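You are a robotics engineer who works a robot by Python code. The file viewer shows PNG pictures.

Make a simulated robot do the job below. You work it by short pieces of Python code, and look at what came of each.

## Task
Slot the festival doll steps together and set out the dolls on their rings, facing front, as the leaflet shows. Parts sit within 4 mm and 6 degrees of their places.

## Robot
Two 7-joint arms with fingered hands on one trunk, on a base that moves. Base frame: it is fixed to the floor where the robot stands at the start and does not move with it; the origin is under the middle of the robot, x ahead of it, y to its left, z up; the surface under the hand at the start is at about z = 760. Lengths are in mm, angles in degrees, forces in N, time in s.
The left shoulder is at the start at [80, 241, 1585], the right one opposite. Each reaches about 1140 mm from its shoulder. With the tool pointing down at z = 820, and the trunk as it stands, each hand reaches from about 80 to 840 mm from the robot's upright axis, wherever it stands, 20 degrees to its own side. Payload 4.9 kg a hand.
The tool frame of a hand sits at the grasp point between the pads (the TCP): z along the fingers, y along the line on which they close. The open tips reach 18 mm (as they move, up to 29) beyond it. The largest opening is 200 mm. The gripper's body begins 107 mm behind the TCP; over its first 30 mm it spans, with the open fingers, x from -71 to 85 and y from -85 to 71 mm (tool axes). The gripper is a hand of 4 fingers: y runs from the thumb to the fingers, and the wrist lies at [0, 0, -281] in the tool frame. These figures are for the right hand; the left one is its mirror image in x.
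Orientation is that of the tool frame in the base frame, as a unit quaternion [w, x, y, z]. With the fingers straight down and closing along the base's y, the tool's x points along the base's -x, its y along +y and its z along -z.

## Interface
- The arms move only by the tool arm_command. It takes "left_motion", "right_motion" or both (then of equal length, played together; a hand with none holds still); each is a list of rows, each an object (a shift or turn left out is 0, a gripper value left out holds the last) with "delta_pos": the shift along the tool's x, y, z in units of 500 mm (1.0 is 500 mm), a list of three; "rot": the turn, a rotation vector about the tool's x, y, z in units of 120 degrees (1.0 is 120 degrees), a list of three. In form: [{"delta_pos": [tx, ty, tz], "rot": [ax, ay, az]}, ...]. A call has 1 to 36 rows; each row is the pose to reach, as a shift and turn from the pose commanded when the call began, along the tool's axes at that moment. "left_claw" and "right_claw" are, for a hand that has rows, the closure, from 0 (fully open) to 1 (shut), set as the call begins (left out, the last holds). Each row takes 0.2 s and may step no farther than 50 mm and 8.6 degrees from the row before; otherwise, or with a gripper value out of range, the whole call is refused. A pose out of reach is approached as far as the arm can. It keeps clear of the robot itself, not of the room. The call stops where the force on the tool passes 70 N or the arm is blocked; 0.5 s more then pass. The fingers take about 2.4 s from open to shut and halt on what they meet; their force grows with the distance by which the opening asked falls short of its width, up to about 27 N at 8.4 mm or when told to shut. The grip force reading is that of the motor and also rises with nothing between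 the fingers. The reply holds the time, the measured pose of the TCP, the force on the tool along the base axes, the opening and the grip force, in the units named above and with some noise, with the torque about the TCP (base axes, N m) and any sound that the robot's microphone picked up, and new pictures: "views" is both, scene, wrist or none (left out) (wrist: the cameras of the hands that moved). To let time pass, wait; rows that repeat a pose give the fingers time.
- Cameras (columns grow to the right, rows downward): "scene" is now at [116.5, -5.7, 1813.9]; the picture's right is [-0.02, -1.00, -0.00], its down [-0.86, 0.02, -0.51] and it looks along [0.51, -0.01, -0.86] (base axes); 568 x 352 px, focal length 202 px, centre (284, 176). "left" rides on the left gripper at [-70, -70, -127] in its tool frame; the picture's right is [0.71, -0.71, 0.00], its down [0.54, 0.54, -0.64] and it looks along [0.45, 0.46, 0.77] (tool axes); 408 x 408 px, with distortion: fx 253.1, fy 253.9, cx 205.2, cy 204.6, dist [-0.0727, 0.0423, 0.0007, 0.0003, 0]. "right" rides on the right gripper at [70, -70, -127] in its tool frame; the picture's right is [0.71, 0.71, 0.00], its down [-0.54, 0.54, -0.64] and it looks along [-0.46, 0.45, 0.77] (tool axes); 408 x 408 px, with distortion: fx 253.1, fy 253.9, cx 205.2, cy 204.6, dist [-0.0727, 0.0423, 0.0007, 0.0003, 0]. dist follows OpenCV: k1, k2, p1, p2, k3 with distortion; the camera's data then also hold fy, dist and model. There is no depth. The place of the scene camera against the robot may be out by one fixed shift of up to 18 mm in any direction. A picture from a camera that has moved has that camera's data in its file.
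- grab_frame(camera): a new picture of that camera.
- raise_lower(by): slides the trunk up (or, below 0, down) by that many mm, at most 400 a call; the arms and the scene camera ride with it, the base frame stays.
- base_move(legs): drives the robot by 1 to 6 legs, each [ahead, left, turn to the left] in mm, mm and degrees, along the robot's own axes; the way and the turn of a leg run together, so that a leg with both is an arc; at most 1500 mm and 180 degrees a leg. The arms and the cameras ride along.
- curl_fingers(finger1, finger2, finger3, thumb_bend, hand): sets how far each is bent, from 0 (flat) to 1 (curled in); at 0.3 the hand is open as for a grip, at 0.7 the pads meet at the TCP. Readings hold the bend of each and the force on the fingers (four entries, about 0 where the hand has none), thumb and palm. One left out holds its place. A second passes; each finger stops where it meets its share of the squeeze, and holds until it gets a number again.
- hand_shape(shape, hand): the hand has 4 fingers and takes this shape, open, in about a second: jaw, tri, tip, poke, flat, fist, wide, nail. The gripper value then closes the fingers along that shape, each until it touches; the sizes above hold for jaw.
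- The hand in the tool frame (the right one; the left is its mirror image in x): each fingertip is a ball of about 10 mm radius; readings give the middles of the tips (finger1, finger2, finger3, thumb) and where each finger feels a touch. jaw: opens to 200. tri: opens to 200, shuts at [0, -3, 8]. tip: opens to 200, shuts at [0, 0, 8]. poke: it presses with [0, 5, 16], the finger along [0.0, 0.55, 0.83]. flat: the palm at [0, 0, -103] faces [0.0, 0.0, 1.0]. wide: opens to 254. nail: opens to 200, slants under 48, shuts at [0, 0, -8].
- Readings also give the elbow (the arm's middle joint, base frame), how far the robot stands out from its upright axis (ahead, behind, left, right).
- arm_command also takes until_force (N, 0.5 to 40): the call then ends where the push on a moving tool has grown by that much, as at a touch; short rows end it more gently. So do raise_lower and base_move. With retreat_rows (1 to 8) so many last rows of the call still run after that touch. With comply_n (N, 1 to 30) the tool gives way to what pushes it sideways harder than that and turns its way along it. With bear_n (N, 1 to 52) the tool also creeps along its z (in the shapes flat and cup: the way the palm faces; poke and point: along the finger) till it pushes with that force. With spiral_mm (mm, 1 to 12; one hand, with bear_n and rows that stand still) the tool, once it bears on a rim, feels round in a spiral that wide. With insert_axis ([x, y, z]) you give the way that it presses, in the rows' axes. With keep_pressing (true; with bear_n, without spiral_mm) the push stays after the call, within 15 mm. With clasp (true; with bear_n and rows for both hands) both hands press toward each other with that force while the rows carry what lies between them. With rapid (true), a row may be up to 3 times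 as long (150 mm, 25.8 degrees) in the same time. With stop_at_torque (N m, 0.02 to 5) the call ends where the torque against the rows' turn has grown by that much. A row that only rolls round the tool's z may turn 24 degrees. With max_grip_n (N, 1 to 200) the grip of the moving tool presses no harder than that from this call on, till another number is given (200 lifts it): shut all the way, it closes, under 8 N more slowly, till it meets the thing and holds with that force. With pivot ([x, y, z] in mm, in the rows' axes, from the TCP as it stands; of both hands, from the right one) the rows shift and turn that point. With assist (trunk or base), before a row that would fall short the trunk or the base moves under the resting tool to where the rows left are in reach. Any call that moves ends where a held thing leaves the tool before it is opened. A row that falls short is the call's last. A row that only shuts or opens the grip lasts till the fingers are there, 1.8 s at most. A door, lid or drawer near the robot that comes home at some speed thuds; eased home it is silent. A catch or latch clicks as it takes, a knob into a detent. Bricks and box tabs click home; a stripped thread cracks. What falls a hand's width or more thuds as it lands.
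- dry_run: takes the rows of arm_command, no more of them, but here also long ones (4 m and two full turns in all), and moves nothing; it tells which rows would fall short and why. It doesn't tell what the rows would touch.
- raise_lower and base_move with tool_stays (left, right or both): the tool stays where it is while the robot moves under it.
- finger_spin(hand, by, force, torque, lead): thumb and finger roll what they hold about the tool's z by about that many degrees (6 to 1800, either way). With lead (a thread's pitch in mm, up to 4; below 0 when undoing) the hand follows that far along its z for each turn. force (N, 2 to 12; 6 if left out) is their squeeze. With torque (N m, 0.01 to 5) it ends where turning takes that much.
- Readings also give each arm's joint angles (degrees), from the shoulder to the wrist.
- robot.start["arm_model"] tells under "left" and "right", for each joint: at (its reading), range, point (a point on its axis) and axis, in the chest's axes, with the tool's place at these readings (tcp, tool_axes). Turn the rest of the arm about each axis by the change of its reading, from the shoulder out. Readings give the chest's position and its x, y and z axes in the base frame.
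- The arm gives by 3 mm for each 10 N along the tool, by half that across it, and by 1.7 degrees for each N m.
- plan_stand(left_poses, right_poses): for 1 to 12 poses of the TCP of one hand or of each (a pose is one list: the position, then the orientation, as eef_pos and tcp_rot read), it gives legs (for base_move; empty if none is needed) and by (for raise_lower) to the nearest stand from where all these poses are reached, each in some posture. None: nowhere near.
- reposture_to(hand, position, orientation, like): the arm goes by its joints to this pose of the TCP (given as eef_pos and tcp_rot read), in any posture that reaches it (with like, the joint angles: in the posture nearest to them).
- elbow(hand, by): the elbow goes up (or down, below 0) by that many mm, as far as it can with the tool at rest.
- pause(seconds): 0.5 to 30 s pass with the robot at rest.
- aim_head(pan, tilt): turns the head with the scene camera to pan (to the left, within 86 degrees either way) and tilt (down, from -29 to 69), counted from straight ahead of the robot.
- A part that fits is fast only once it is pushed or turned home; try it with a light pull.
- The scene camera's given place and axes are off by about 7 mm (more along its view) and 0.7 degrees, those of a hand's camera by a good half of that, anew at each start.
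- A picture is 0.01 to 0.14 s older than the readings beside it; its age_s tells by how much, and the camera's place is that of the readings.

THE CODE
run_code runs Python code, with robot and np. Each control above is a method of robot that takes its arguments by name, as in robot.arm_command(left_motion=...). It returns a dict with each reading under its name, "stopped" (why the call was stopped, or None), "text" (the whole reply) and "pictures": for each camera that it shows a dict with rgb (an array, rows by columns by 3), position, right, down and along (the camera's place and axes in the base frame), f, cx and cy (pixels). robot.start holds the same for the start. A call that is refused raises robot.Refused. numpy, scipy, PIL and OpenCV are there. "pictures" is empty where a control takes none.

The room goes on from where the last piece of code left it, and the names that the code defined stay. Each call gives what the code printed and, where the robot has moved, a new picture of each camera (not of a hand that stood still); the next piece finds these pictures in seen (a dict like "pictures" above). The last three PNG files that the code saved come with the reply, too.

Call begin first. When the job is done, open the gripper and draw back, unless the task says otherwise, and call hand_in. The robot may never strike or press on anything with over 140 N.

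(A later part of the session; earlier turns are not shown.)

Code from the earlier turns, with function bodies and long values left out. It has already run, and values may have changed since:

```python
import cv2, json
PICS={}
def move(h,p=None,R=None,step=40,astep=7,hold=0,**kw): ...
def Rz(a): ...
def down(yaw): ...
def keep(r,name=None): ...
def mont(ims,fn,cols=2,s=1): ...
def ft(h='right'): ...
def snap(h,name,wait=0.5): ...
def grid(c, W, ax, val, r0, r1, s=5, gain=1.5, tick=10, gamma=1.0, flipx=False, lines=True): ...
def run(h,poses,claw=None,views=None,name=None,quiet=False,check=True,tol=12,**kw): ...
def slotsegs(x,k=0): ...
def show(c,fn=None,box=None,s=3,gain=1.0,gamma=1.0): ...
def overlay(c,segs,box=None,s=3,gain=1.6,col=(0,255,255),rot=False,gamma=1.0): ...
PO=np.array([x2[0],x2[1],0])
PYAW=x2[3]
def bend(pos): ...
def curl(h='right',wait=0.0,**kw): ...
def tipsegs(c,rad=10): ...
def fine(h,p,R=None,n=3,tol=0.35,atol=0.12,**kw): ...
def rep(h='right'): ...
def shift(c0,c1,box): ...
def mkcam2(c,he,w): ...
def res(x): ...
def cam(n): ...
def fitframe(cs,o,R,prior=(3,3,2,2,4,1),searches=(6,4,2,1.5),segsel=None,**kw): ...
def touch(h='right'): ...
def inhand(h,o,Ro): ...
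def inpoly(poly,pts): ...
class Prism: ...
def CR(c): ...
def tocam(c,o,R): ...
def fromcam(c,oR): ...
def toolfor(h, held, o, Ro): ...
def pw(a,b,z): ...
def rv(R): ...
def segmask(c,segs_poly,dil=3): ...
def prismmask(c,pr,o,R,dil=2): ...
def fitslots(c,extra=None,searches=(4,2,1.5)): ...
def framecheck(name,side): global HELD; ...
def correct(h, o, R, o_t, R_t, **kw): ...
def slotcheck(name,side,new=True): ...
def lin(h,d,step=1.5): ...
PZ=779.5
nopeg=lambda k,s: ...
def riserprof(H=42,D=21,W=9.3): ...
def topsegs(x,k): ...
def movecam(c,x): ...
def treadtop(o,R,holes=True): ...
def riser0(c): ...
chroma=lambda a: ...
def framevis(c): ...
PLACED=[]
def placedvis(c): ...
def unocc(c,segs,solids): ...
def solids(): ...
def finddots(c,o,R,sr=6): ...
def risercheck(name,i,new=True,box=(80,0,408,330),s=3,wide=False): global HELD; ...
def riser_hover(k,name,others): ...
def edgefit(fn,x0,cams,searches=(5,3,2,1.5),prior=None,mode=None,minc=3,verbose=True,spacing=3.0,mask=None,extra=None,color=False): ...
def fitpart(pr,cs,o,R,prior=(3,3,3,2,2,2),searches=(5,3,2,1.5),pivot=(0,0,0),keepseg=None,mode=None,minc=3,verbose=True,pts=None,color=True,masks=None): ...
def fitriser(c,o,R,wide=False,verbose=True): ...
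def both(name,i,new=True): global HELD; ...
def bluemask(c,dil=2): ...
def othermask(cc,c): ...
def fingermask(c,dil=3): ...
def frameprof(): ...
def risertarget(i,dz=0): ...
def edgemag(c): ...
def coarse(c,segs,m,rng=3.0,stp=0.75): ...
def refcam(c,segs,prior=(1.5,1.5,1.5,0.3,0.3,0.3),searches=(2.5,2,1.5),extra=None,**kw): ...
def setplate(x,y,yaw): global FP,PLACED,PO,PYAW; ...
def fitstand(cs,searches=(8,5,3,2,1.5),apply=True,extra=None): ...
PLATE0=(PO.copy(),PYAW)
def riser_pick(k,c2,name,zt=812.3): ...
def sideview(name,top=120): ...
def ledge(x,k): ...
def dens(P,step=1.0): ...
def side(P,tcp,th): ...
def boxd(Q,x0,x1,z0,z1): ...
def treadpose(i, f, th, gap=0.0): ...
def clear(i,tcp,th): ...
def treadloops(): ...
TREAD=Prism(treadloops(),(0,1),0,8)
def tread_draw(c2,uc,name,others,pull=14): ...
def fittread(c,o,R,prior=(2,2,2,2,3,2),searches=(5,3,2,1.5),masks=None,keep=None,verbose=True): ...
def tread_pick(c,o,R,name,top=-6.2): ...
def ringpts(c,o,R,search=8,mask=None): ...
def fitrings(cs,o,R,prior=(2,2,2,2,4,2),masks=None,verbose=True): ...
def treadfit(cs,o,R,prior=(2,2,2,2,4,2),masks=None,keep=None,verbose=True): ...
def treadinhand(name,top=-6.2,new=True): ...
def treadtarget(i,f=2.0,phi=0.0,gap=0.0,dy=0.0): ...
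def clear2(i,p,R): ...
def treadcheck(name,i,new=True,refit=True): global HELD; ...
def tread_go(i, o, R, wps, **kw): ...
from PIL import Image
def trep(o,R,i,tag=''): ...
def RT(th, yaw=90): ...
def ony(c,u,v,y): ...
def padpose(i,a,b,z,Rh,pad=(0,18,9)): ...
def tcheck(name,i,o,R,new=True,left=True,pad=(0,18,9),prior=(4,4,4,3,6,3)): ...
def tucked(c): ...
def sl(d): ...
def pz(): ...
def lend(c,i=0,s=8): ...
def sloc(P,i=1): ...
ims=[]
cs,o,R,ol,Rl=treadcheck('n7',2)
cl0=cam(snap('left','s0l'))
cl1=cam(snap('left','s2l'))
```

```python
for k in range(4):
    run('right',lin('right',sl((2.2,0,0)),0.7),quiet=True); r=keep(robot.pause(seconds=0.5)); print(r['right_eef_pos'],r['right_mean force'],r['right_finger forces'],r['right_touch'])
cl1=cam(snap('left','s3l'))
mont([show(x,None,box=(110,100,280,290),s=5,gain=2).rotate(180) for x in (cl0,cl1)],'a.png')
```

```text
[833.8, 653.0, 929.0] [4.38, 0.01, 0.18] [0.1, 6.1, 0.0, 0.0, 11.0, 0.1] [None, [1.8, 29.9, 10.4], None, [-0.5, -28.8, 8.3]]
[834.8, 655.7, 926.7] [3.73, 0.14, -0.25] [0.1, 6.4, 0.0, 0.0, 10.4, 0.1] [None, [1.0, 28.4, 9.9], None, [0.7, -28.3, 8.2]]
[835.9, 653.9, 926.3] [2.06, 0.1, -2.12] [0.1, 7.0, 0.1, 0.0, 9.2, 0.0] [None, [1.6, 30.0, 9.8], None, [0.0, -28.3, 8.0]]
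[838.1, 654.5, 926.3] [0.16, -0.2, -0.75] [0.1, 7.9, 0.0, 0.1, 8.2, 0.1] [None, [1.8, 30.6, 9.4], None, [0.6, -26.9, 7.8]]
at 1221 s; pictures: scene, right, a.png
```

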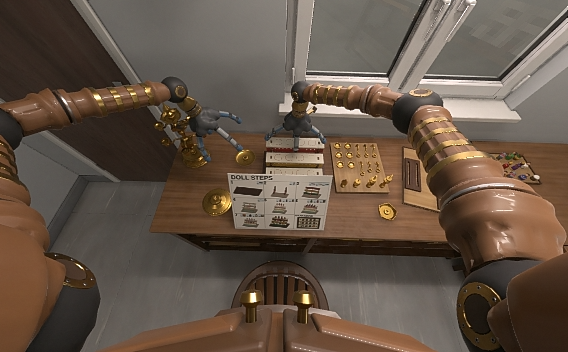

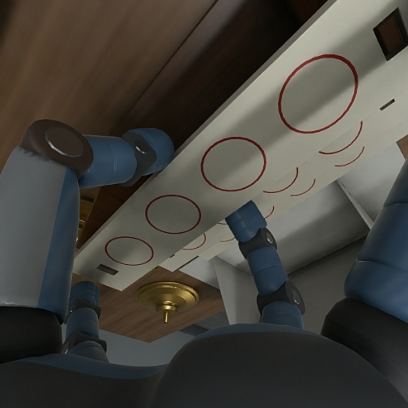

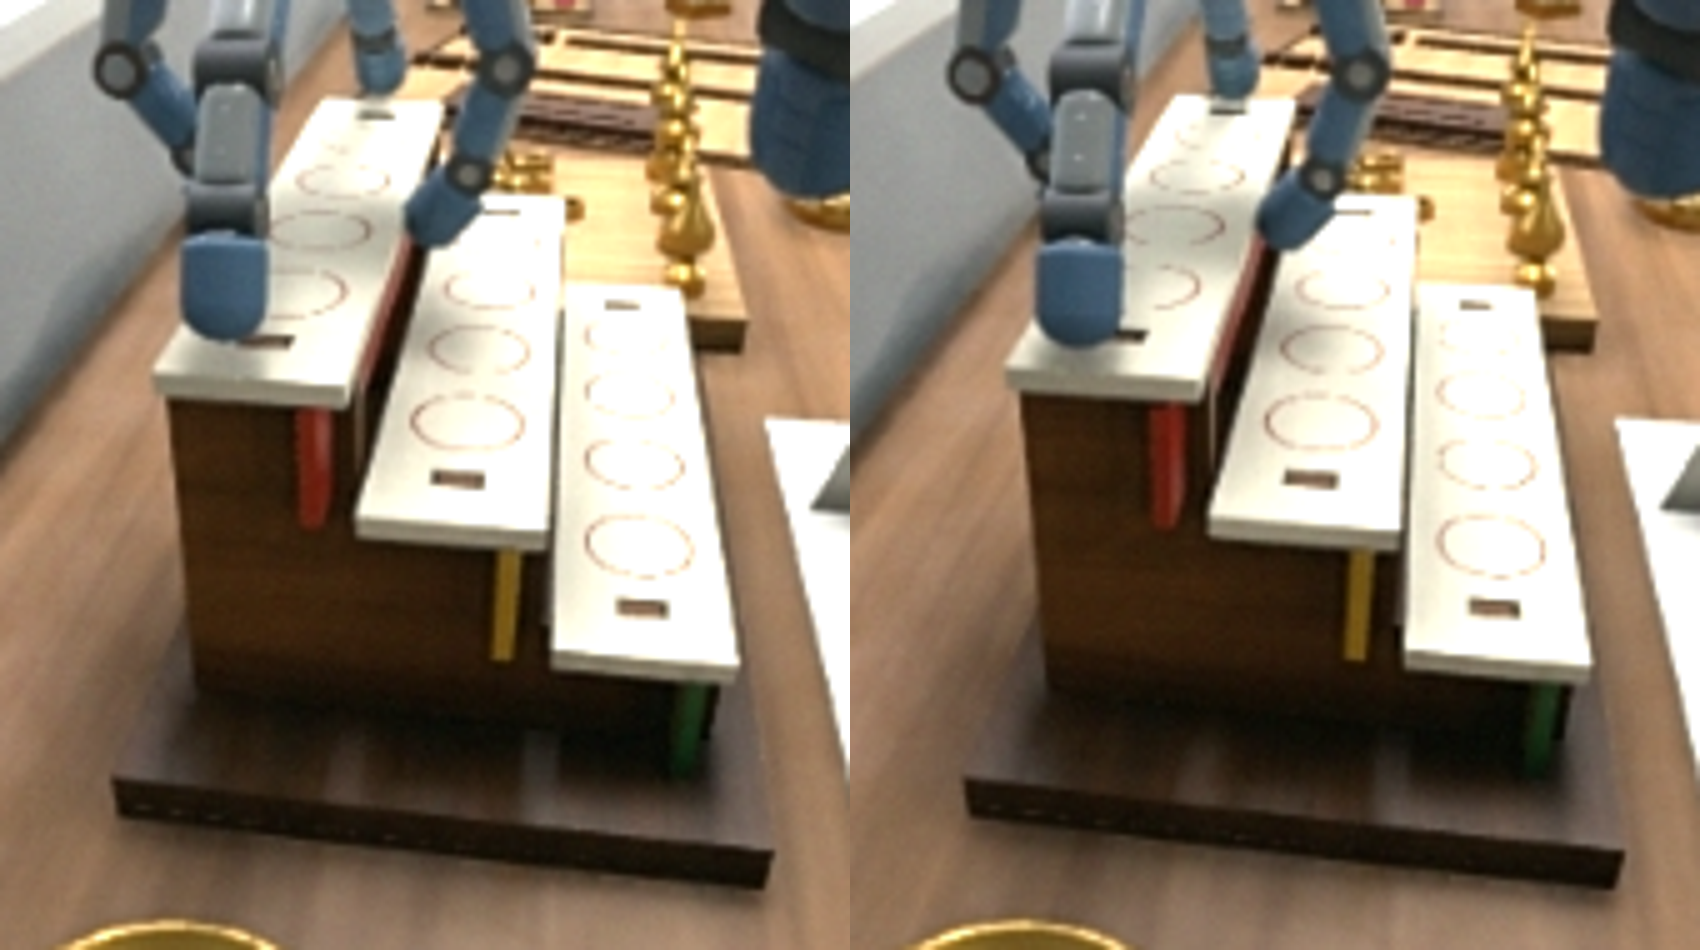

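```python
curl(finger2=bend(44),thumb_bend=bend(44),wait=0.5); curl(finger2=bend(60),thumb_bend=bend(60),wait=0.5)
run('right',lin('right',(0,0,12),3),until_force=2,quiet=True)
run('right',lin('right',(0,0,80),10),quiet=True)
keep(robot.pause(seconds=0.5))
c=cam(snap('right','u0')); cl=cam(snap('left','u0l'))
print(PLATE0)
print([k for k in PICS][:90])
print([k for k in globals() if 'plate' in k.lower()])
mont([show(c,None,s=2,gain=1.8),show(cl,None,s=2,gain=1.8)],'a.png')
```

```text
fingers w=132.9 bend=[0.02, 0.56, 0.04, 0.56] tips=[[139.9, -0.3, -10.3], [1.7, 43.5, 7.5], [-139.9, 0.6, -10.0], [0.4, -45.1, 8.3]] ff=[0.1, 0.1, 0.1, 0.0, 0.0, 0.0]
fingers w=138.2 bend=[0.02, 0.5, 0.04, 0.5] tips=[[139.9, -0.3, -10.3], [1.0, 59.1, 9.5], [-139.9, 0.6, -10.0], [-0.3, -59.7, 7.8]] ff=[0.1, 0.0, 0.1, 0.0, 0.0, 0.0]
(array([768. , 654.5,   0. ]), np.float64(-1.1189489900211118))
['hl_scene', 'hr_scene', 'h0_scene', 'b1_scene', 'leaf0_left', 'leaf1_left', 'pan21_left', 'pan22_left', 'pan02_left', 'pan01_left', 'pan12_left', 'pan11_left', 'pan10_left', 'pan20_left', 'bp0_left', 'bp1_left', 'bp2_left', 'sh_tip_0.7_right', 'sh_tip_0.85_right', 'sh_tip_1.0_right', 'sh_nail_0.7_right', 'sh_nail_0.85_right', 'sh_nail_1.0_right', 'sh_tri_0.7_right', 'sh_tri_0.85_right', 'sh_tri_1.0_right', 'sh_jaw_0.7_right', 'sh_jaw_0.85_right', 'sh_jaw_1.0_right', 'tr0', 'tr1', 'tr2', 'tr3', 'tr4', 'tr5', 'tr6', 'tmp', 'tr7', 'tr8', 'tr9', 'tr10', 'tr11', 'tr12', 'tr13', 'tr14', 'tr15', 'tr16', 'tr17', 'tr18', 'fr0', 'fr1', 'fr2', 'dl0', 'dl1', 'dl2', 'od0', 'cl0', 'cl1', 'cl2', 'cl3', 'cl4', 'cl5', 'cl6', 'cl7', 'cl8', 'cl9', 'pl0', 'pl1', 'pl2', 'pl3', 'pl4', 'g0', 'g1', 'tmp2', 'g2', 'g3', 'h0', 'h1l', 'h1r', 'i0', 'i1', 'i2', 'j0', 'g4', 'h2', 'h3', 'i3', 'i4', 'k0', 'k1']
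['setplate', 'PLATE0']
at 1229 s; pictures: scene, right, a.png
```

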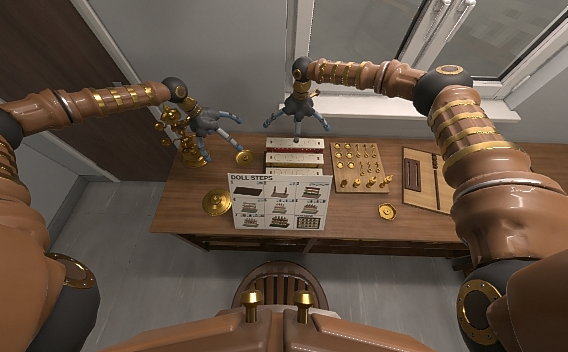

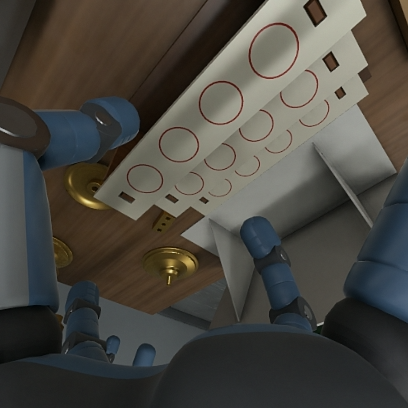

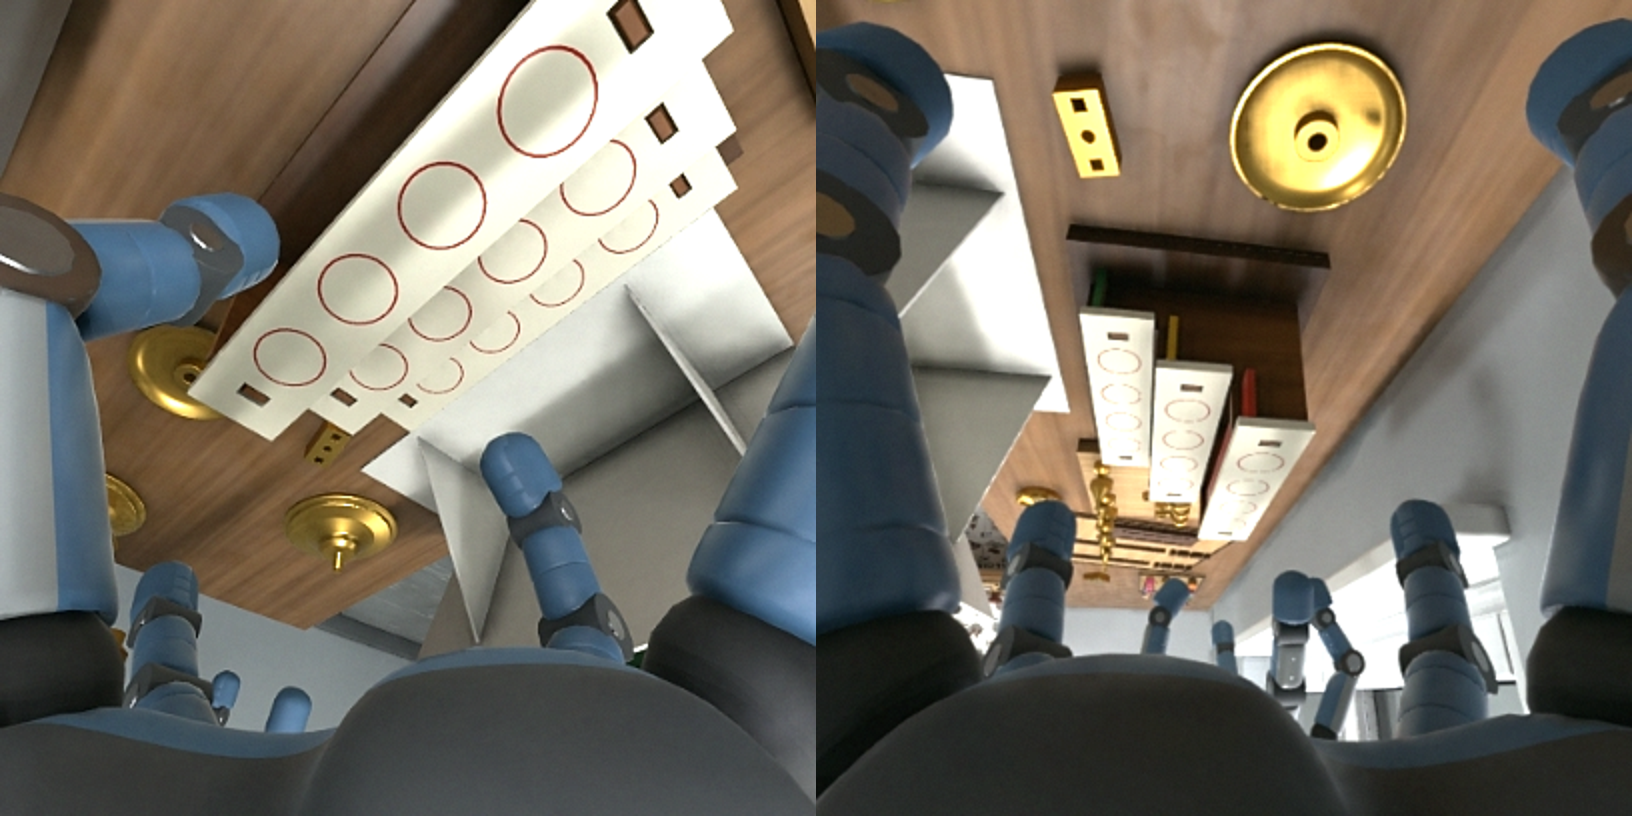

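```python
W0=lambda a,b,z:np.array([a,b,z],float)
ims=[grid(cam(k),W0,'z',PZ,(470,960),(620,920),s=1.7,gain=1.8,tick=20) for k in ('bp0_left','bp1_left','pl1','u0l')]
mont(ims,'a.png')
def plateedges(P,yaw,ha,hb):
    W=lambda a,b:P+Rz(yaw)@[a,b,0]+[0,0,PZ]; out=[]
    for e in (-1,1):
        out+=[(W(ha*e,-hb+hb/3*j),W(ha*e,-hb+hb/3*(j+1)),None) for j in range(6)]+[(W(-ha+ha/2*j,hb*e),W(-ha+ha/2*(j+1),hb*e),None) for j in range(4)]
    return out
for k in ('bp0_left','bp1_left','bp2_left','pl0','pl1','pl2','pl3','pl4'): print(k,cam(k)['position'].round())
```

```text
Traceback (most recent call last):
  File "code186", line 2, in <module>
    ims=[grid(cam(k),W0,'z',PZ,(470,960),(620,920),s=1.7,gain=1.8,tick=20) for k in ('bp0_left','bp1_left','pl1','u0l')]
              ~~~^^^
  File "code50", line 5, in cam
    return mkcam2(c,HE[c['hand']],WM)
                       ~^^^^^^^^
KeyError: 'hand'
at 1229 s; pictures: none, as the robot has not moved
```

```python
W0=lambda a,b,z:np.array([a,b,z],float)
for k in ('pl0','pl1','pl2','pl3','pl4','h1l'): print(k,cam(k)['hand'],cam(k)['position'].round())
ims=[grid(cam(k),W0,'z',PZ,(470,960),(620,920),s=1.7,gain=1.8,tick=20) for k in ('pl0','pl1','pl2','pl4','h1l','u0l')]
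mont(ims,'a.png')
```

```text
pl0 right [ 672.  656. 1129.]
pl1 right [ 681.  559. 1068.]
pl2 right [ 682.  751. 1067.]
pl3 right [ 792.  697. 1090.]
pl4 right [ 789.  620. 1088.]
h1l left [ 586.  384. 1061.]
at 1229 s; pictures: a.png
```

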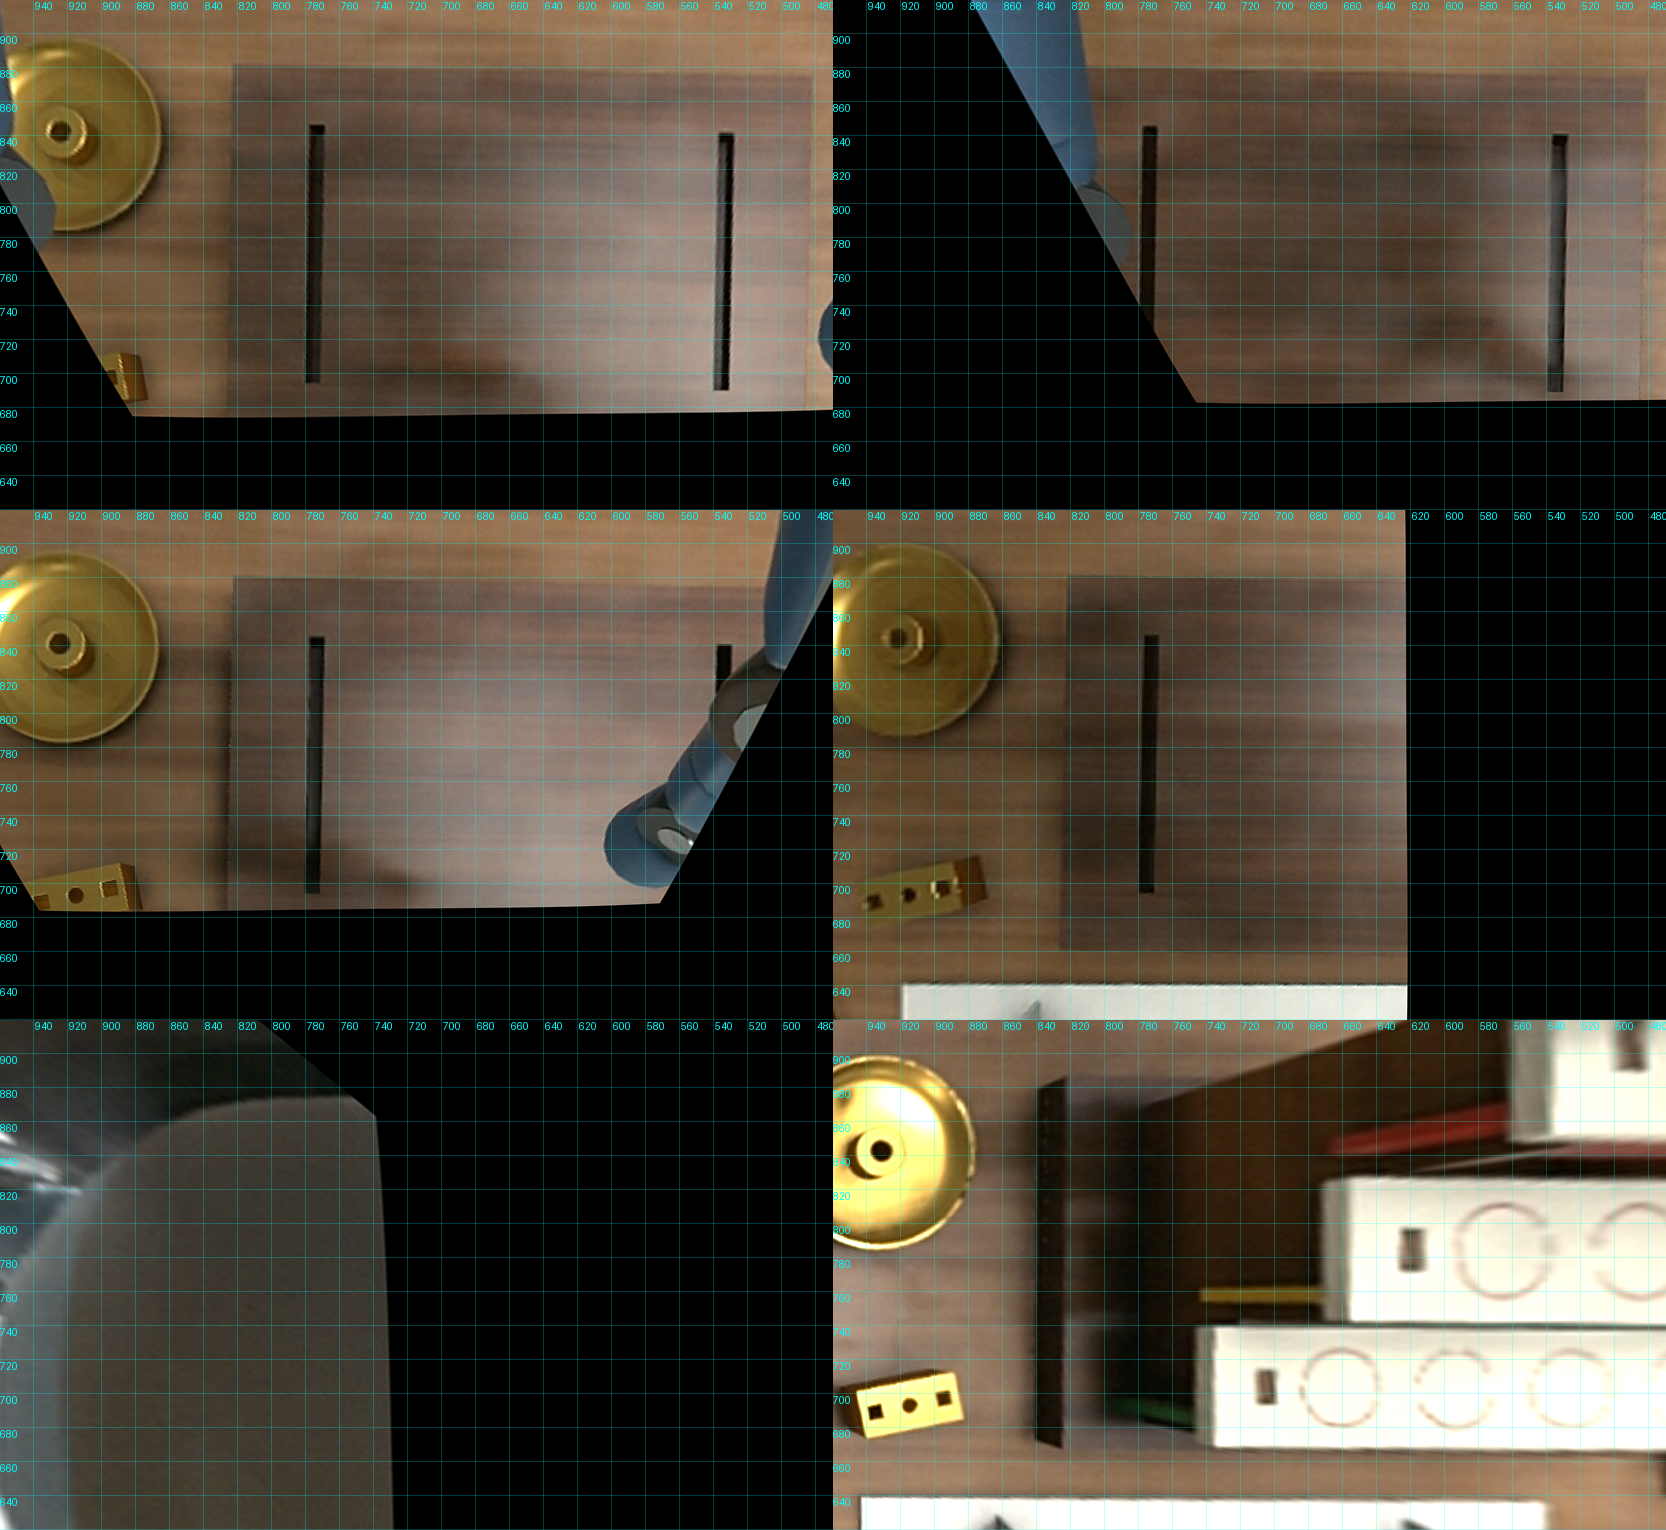

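```python
import time
curl(finger1=0.14,finger2=bend(50),finger3=0.14,thumb_bend=bend(37),wait=1.0)
curl(finger1=0.14,finger3=0.14,wait=1.0)
move('right',pw(62+4,0,PZ+143+30),RT(0),step=8,until_force=3,quiet=True); keep(robot.pause(seconds=0.5))
c=cam(snap('right','u1')); o,R,sg=treadfit([c],*treadtarget(2),prior=(3,3,2,1,1,1)); p,Rt=c['tcp']; print('TCP in tread',(R.T@(p-o)).round(1),rv(R.T@Rt@down(90).T),ft('right'))
```

```text
fingers w=124.7 bend=[0.14, 0.54, 0.14, 0.59] tips=[[134.6, 0.4, -4.2], [0.4, 50.4, 7.6], [-134.0, -0.1, -6.0], [-0.1, -36.7, 7.9]] ff=[0.0, 0.0, 0.0, 0.0, 0.1, 0.0]
fingers w=124.7 bend=[0.14, 0.54, 0.14, 0.59] tips=[[134.6, 0.4, -4.2], [0.4, 50.4, 7.6], [-134.0, -0.1, -6.0], [-0.1, -36.7, 7.9]] ff=[0.1, 0.1, 0.0, 0.0, 0.1, 0.0]
rings 96 [-0.95, 1.54, 0.99, 0.02, 0.14, 0.19] 0.03
fit [0.05, -0.03, -0.14, -0.01, -0.29, 0.02] n 276 med 0.1 per view [276]
TCP in tread [ 5.5 -1.7 35.6] [0.16, 0.64, -0.04] fingers w=124.6 bend=[0.14, 0.54, 0.14, 0.59] tips=[[134.6, 0.4, -4.2], [0.4, 50.4, 7.6], [-134.0, -0.1, -6.0], [-0.1, -36.7, 7.9]] ff=[0.0, 0.0, 0.0, 0.1, 0.1, 0.1]
at 1237 s; pictures: scene, right
```

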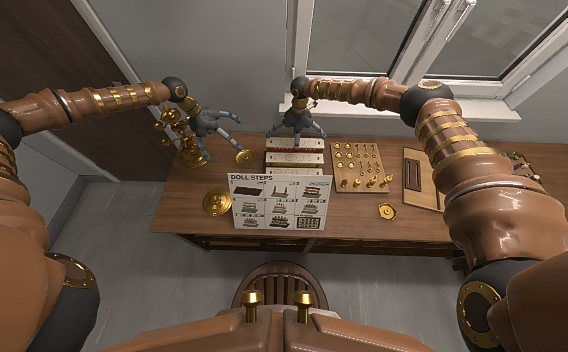

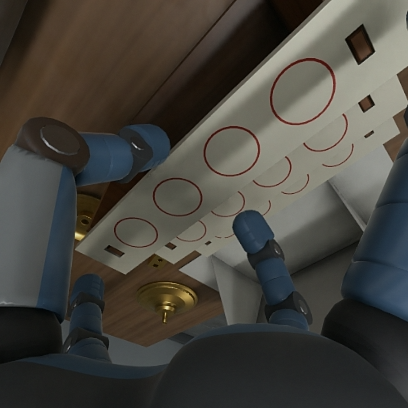

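```python
run('right',lin('right',sl((-3,1.7,-16)),3),until_force=2.5,quiet=True)
def pz():
    r=keep(robot.pause(seconds=0.5)); print(r['right_eef_pos'],r['right_mean force'],r['right_finger forces'],[t[2] for t in r['right_fingertips']]); return r
for k in range(12):
    run('right',lin('right',(0,0,-1.2),0.6),quiet=True); r=pz()
    if r['right_mean force'][2]>5: break
c=cam(snap('right','u2')); o,R,sg=treadfit([c],o,R,prior=(3,3,2,1,1,1)); p,Rt=c['tcp']; print('TCP in tread',(R.T@(p-o)).round(1))
```

```text
[840.7, 654.3, 934.3] [0.48, 0.23, -0.27] [0.1, 0.0, 0.1, 0.1, 0.1, 0.1] [-4.2, 7.6, -6.0, 7.9]
[840.9, 652.6, 931.2] [0.12, 0.08, -0.32] [0.0, 0.0, 0.1, 0.1, 0.1, 0.1] [-4.2, 7.6, -6.0, 7.9]
[840.3, 652.8, 929.4] [0.34, -0.36, -0.24] [0.1, 0.0, 0.1, 0.0, 0.0, 0.0] [-4.2, 7.6, -6.0, 7.9]
[840.6, 652.6, 929.6] [0.0, 0.21, 0.32] [0.0, 0.0, 0.1, 0.1, 0.0, 0.0] [-4.2, 7.6, -6.0, 7.9]
[840.3, 652.8, 928.0] [0.16, -0.43, 0.09] [0.0, 0.0, 0.0, 0.0, 0.0, 0.0] [-4.2, 7.6, -6.0, 7.9]
[841.3, 652.6, 927.8] [0.07, 0.02, 0.19] [0.0, 0.0, 0.0, 0.0, 0.1, 0.0] [-4.2, 7.6, -6.0, 7.9]
[840.4, 654.0, 926.9] [0.2, -0.16, -0.05] [0.3, 0.0, 0.1, 0.0, 0.0, 0.1] [-5.9, 7.6, -6.0, 7.9]
[841.0, 652.3, 926.7] [0.67, 0.08, 3.83] [2.5, 0.1, 2.3, 0.0, 0.0, 0.0] [-4.5, 7.6, -5.3, 7.9]
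[840.8, 651.6, 927.2] [-0.08, 0.05, 2.71] [3.1, 0.0, 3.2, 0.0, 0.1, 0.0] [-5.1, 7.6, -5.5, 7.9]
[839.6, 652.0, 925.8] [-0.03, -0.04, 4.07] [1.9, 0.0, 2.4, 0.0, 0.0, 0.0] [-5.5, 7.6, -4.2, 7.9]
[840.1, 653.7, 924.9] [0.75, -0.74, 4.42] [3.1, 0.1, 1.8, 0.0, 0.0, 0.1] [-6.1, 7.6, -8.0, 7.9]
[840.2, 653.7, 925.3] [-2.56, -0.27, 9.53] [4.6, 0.0, 5.0, 0.0, 0.1, 0.0] [-6.5, 7.6, -4.6, 7.9]
rings 96 [0.04, 0.57, 0.69, -0.1, 0.25, -0.14] 0.03
fit [0.04, 0.01, -0.16, 0.04, -0.28, 0.01] n 272 med 0.14 per view [272]
TCP in tread [2.  0.2 9.4]
at 1256 s; pictures: scene, right
```

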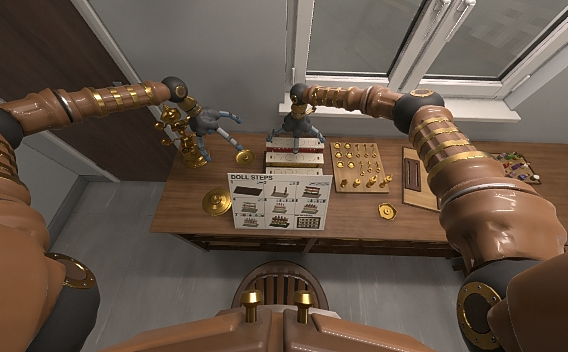

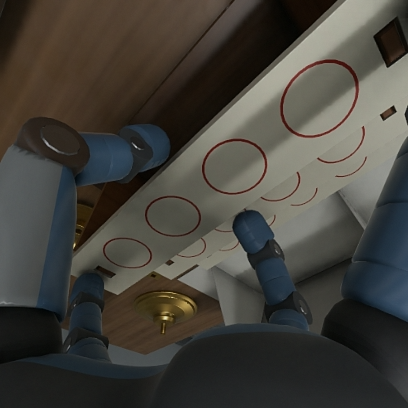

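```python
run('right',lin('right',(0,0,4.5),1.5),quiet=True); pz()
curl(finger1=0.21,finger3=0.21,wait=0.5); pz()
cl0=cam(snap('left','s4l'))
for k in range(6):
    run('right',lin('right',sl((-1.5,0,0)),0.75),quiet=True); r=pz()
    if abs(r['right_mean force'][0])>12: break
cl1=cam(snap('left','s5l'))
mont([show(x,None,box=(110,100,280,290),s=5,gain=2).rotate(180) for x in (cl0,cl1)],'a.png')
```

```text
[840.2, 653.9, 926.4] [-0.29, 0.05, 1.11] [1.5, 0.0, 0.5, 0.0, 0.1, 0.0] [-5.3, 7.6, -6.7, 7.9]
fingers w=120.5 bend=[0.16, 0.54, 0.15, 0.59] tips=[[130.8, -4.4, -2.4], [0.4, 50.4, 7.6], [-131.6, 0.1, -3.8], [-0.1, -36.7, 7.9]] ff=[3.9, 0.0, 3.1, 0.0, 0.0, 0.0]
[842.4, 652.7, 927.7] [-0.26, -0.21, 7.34] [4.0, 0.1, 3.1, 0.0, 0.0, 0.0] [-2.4, 7.6, -3.8, 7.9]
[839.7, 652.1, 927.2] [1.72, -0.04, 6.75] [4.0, 0.0, 2.9, 0.0, 0.0, 0.0] [-2.4, 7.6, -4.3, 7.9]
[838.8, 653.1, 928.8] [2.56, -0.29, 6.14] [3.7, 0.0, 2.6, 0.0, 0.1, 0.1] [-2.9, 7.6, -4.3, 7.9]
[836.8, 652.8, 927.0] [1.94, 0.4, 3.85] [2.6, 0.0, 1.5, 0.0, 0.1, 0.0] [-2.9, 7.6, -4.3, 8.0]
[835.1, 653.0, 928.5] [2.61, 0.2, 4.68] [2.8, 0.0, 1.8, 0.0, 0.4, 0.0] [-2.9, 7.6, -4.3, 8.0]
[834.9, 651.9, 928.2] [3.86, -0.19, 6.1] [3.6, 0.1, 2.5, 0.0, 2.2, 0.0] [-2.9, 7.6, -4.3, 7.0]
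[834.3, 651.6, 928.2] [4.11, 0.25, 5.54] [3.2, 0.0, 2.7, 0.1, 2.8, 0.1] [-2.9, 7.6, -3.9, 7.8]
at 1269 s; pictures: scene, right, a.png
```

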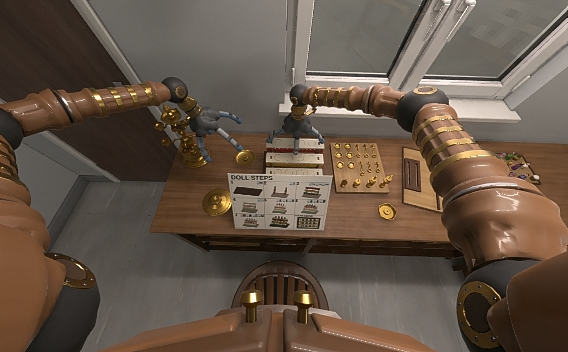

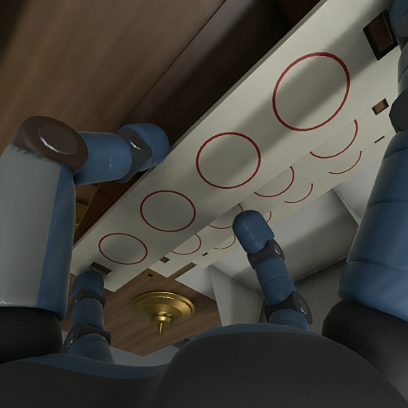

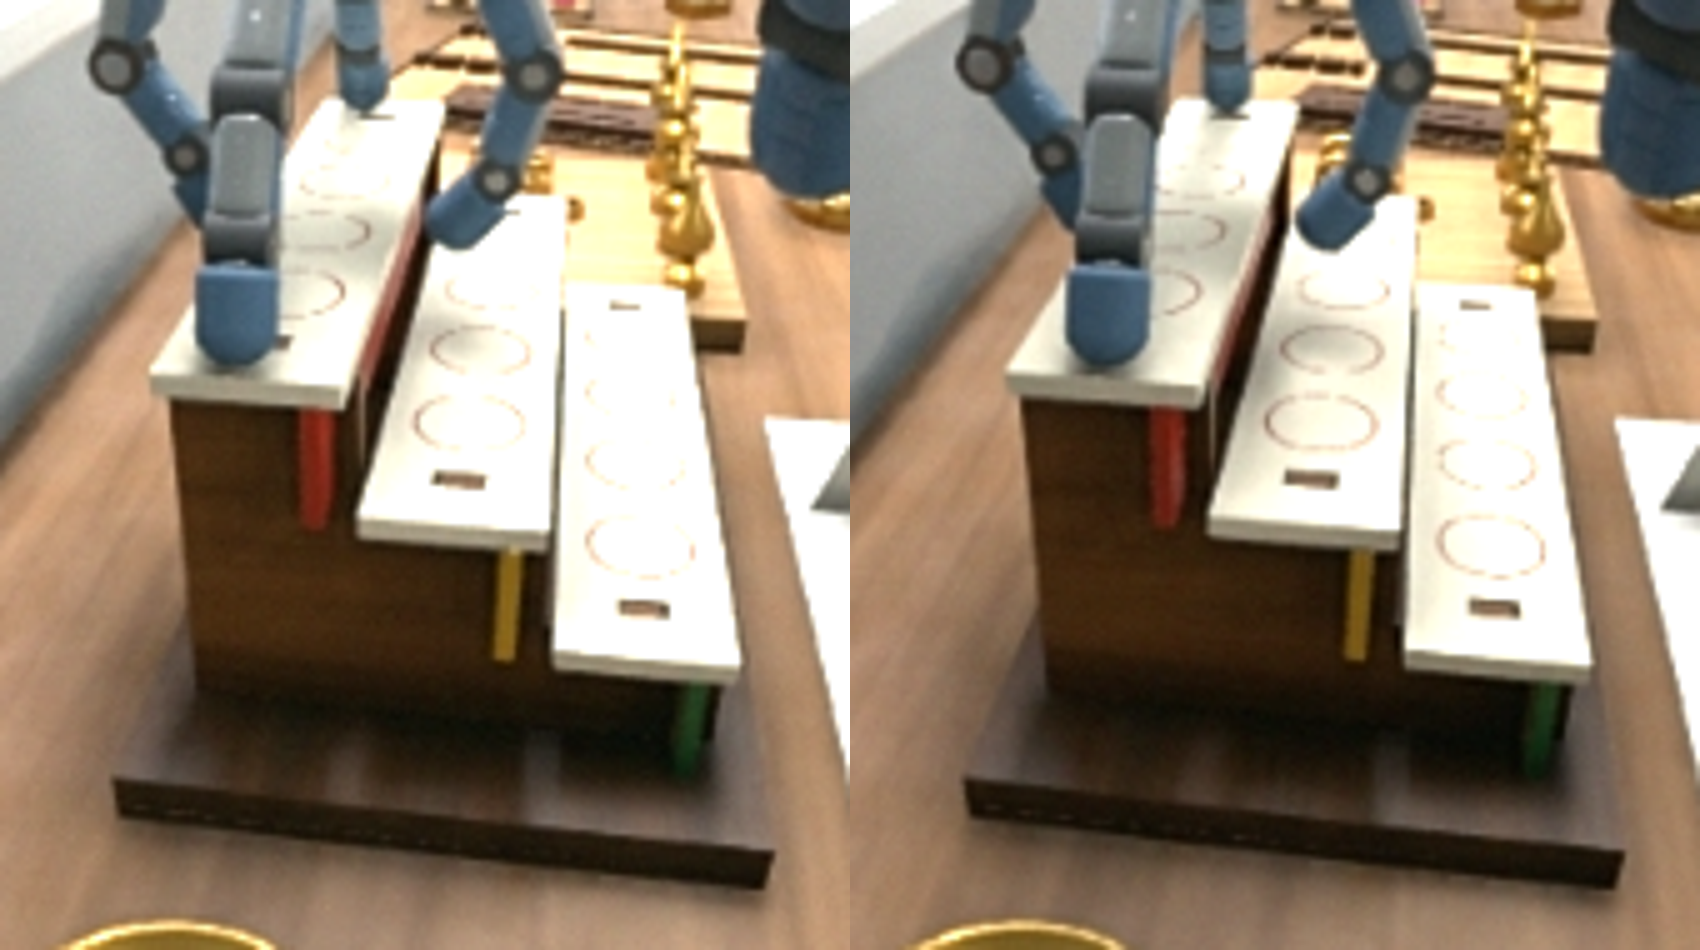

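```python
def shift(c0,c1,box):
    g=lambda c:cv2.GaussianBlur(np.sqrt(c['rgb'].astype(np.float32).mean(2)),(0,0),0.7)
    A=g(c0)[box[1]:box[3],box[0]:box[2]]; B=g(c1); Wm=np.array([[1,0,box[0]],[0,1,box[1]]],np.float32)
    m=cv2.matchTemplate(B[box[1]-12:box[3]+12,box[0]-12:box[2]+12],A,cv2.TM_CCOEFF_NORMED); j,i=np.unravel_index(m.argmax(),m.shape); Wm[0,2]+=i-12; Wm[1,2]+=j-12
    _,Wm=cv2.findTransformECC(A,B,Wm,cv2.MOTION_TRANSLATION,(3,50,1e-5),None,1); return np.round([Wm[0,2]-box[0],Wm[1,2]-box[1]],2)
def track(c1):
    d=np.linalg.norm(c1['position']-pw(0,170,PZ))/253
    print('plate',shift(cl0,c1,(118,105,140,125))*d,'top',shift(cl0,c1,(235,205,256,222))*d*0.75,'static',shift(cl0,c1,(220,70,270,106))*d)
for k in range(6):
    run('right',lin('right',sl((-1.5,0,0)),0.75),quiet=True); r=pz()
    cl1=cam(snap('left','s6l')); track(cl1)
    if abs(r['right_mean force'][0])>12: break
mont([show(x,None,box=(110,100,280,290),s=5,gain=2).rotate(180) for x in (cl0,cl1)],'a.png')
```

```text
[834.1, 651.4, 926.8] [8.16, 0.1, 5.0] [3.3, 0.0, 2.9, 0.0, 7.3, 0.1] [-2.5, 7.6, -3.9, 8.5]
plate [-0.4  0.1] top [-3.6  0.5] static [-0.2  0.2]
[832.0, 652.2, 928.0] [9.21, 0.06, 5.34] [3.1, 0.0, 2.8, 0.0, 7.9, 0.0] [-2.5, 7.6, -3.9, 7.8]
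plate [-1.7 -0. ] top [-4.7  0.5] static [-0.3  0.2]
[831.6, 651.8, 928.0] [9.49, -0.01, 4.84] [3.2, 0.1, 2.7, 0.0, 7.9, 0.1] [-2.5, 7.6, -3.9, 7.8]
plate [-3.  -0.1] top [-6.   0.6] static [-0.2  0.2]
[829.5, 651.5, 927.8] [9.33, 0.16, 5.02] [3.1, 0.0, 2.7, 0.0, 8.0, 0.0] [-2.5, 7.6, -3.9, 7.8]
plate [-4.  -0.3] top [-6.6  0.6] static [-0.3  0.2]
[828.8, 651.3, 928.2] [7.67, 0.14, 5.12] [3.1, 0.0, 2.5, 0.0, 7.4, 0.0] [-3.7, 7.6, -3.9, 7.7]
plate [-5.9 -0.5] top [-8.9  0.2] static [-0.2  0.2]
[825.4, 652.2, 927.1] [9.17, 0.31, 5.16] [3.4, 0.1, 2.9, 0.0, 8.6, 0.0] [-2.7, 7.6, -4.4, 7.6]
plate [-7.4 -0.6] top [-10.8   0.2] static [-0.3  0.3]
at 1280 s; pictures: scene, right, a.png
```

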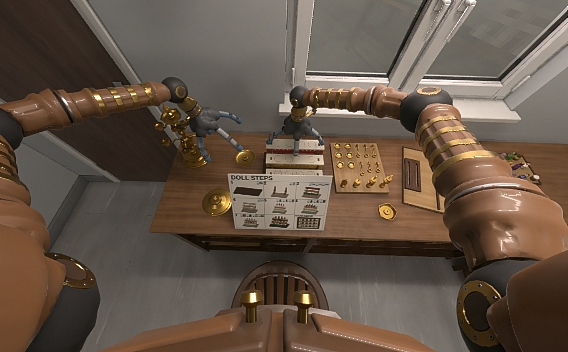

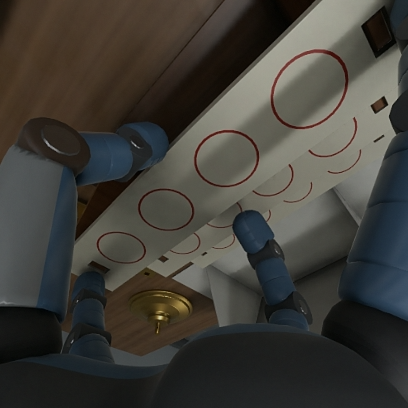

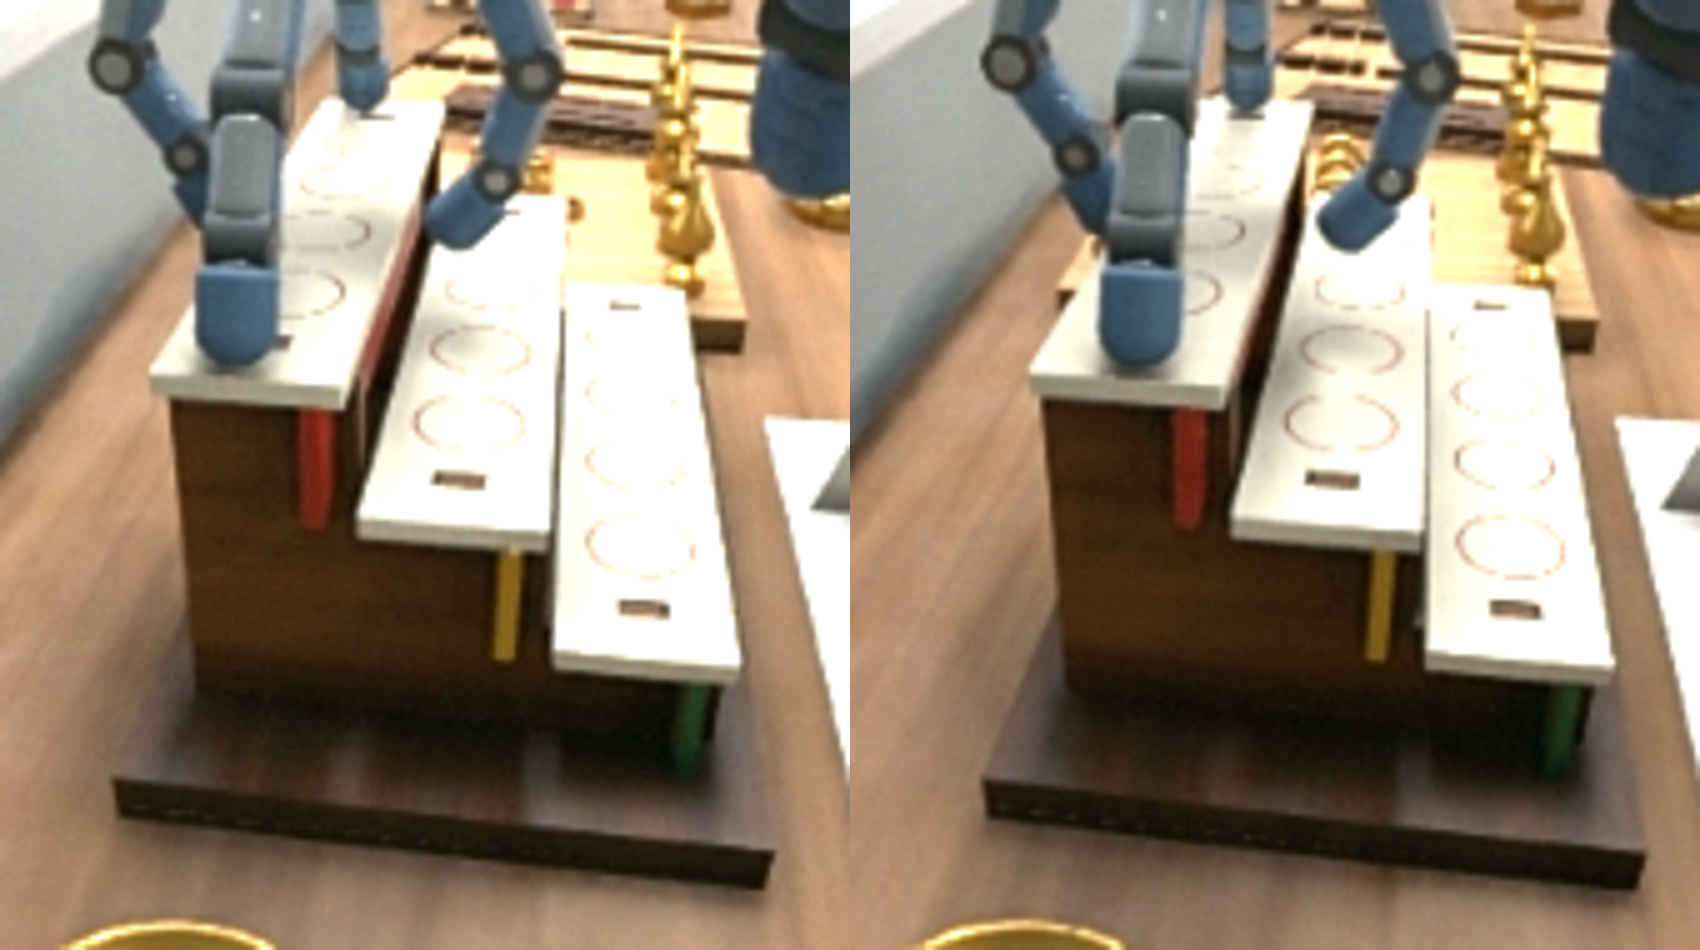

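```python
run('right',lin('right',sl((7,0,0)),1.0),quiet=True); pz()
curl(finger1=0.0,finger3=0.0,thumb_bend=bend(48),finger2=bend(55),wait=0.5)
run('right',lin('right',(0,0,15),3),quiet=True)
move('right',pw(20,0,PZ+143+110),RT(0),step=10,quiet=True); keep(robot.pause(seconds=0.5))
c=cam(snap('right','u3')); cl=cam(snap('left','u3l'))
setplate(PO[0]-7.5,PO[1]+0.5,PYAW)
fitstand([c,cl],searches=(4,3,2,1.5),extra=[False,othermask(cl,c)])
for i in range(3):
    ot,Rt_=treadtarget(i); m=fingermask(c)
    for j in range(i+1,3): m=m|prismmask(c,TREAD,*treadtarget(j),dil=2)
    try:
        o,R,sg=treadfit([c],ot,Rt_,prior=(2,2,2,1,1,1),masks=[m],verbose=False); trep(o,R,i,str(i))
    except Exception as e: print(e)
vs=lambda cc:unocc(cc,framevis(cc)+placedvis(cc),solids())
mont([overlay(c,vs(c),s=2,gain=1.6),overlay(cl,vs(cl),box=(110,100,280,290),s=4.3,gain=1.8,rot=True)],'a.png')
```

```text
[830.2, 653.9, 927.9] [-1.66, -0.14, 4.71] [2.6, 0.0, 2.4, 0.0, 0.3, 0.0] [-2.6, 7.6, -4.4, 8.7]
fingers w=135.0 bend=[0.0, 0.52, 0.02, 0.54] tips=[[141.4, 0.0, -9.8], [0.1, 54.1, 7.6], [-139.8, 0.3, -9.8], [-0.6, -50.1, 9.3]] ff=[0.1, 0.0, 0.0, 0.0, 0.0, 0.0]
fit [-1.06, 0.91, 0.12] n 758 med 0.3 per view [401, 357]
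plate [768.5 653.6   0. ] -0.6927854460282947
0 front R [2.1, -119.6, 1.3] L [1.1, 120.4, 1.3] rear R [60.1, -119.4, 1.2] L [59.1, 120.6, 1.1] turn [-0.01, 0.18, 0.24]
1 front R [2.6, -119.7, 1.3] L [2.3, 120.3, 0.7] rear R [60.6, -119.7, 1.4] L [60.3, 120.3, 0.8] turn [-0.15, -0.08, 0.07]
2 front R [2.0, -118.8, 1.2] L [2.1, 121.2, 0.6] rear R [60.0, -118.9, 1.0] L [60.1, 121.1, 0.4] turn [-0.15, 0.14, -0.02]
at 1289 s; pictures: scene, right, a.png
```

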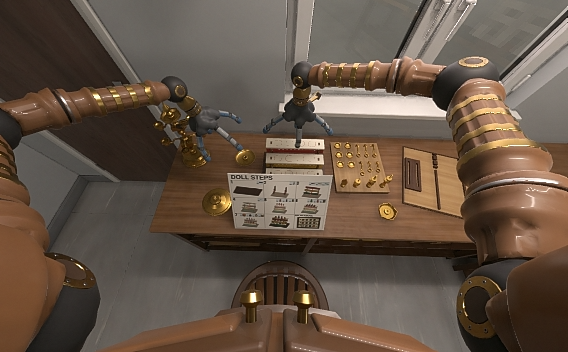

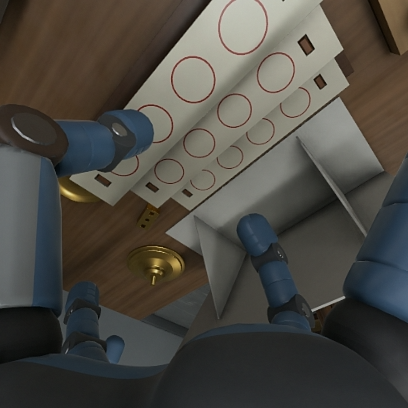

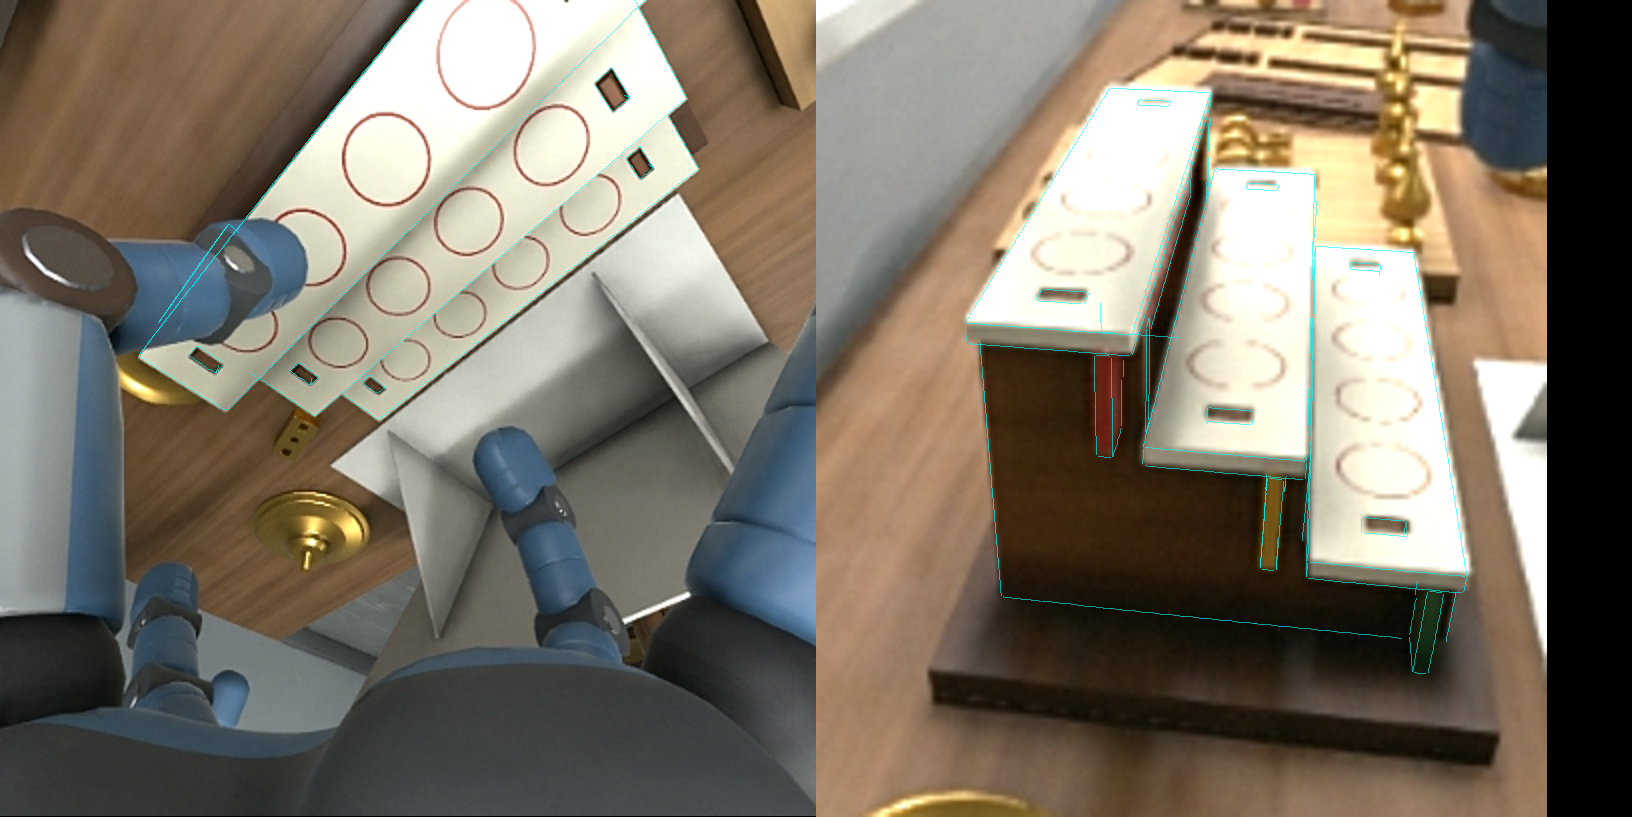

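```python
ims=[]
for k in ('pan11_left','pan12_left','pan20_left','pan21_left','pan22_left','pan10_left'):
    im=Image.fromarray(PICS[k]['rgb']).resize((612,612),Image.LANCZOS); ims.append(im)
mont(ims,'a.png',cols=3)
mont([show(cam(k),None,s=2,gain=1.4) for k in ('dl0','dl1','dl2')],'b.png',cols=2)
for k in ('dl0','dl1','dl2'): print(cam(k)['position'].round())
```

```text
[ 649. -544. 1074.]
[ 801. -390. 1076.]
[ 931. -546. 1137.]
at 1289 s; pictures: a.png, b.png
```

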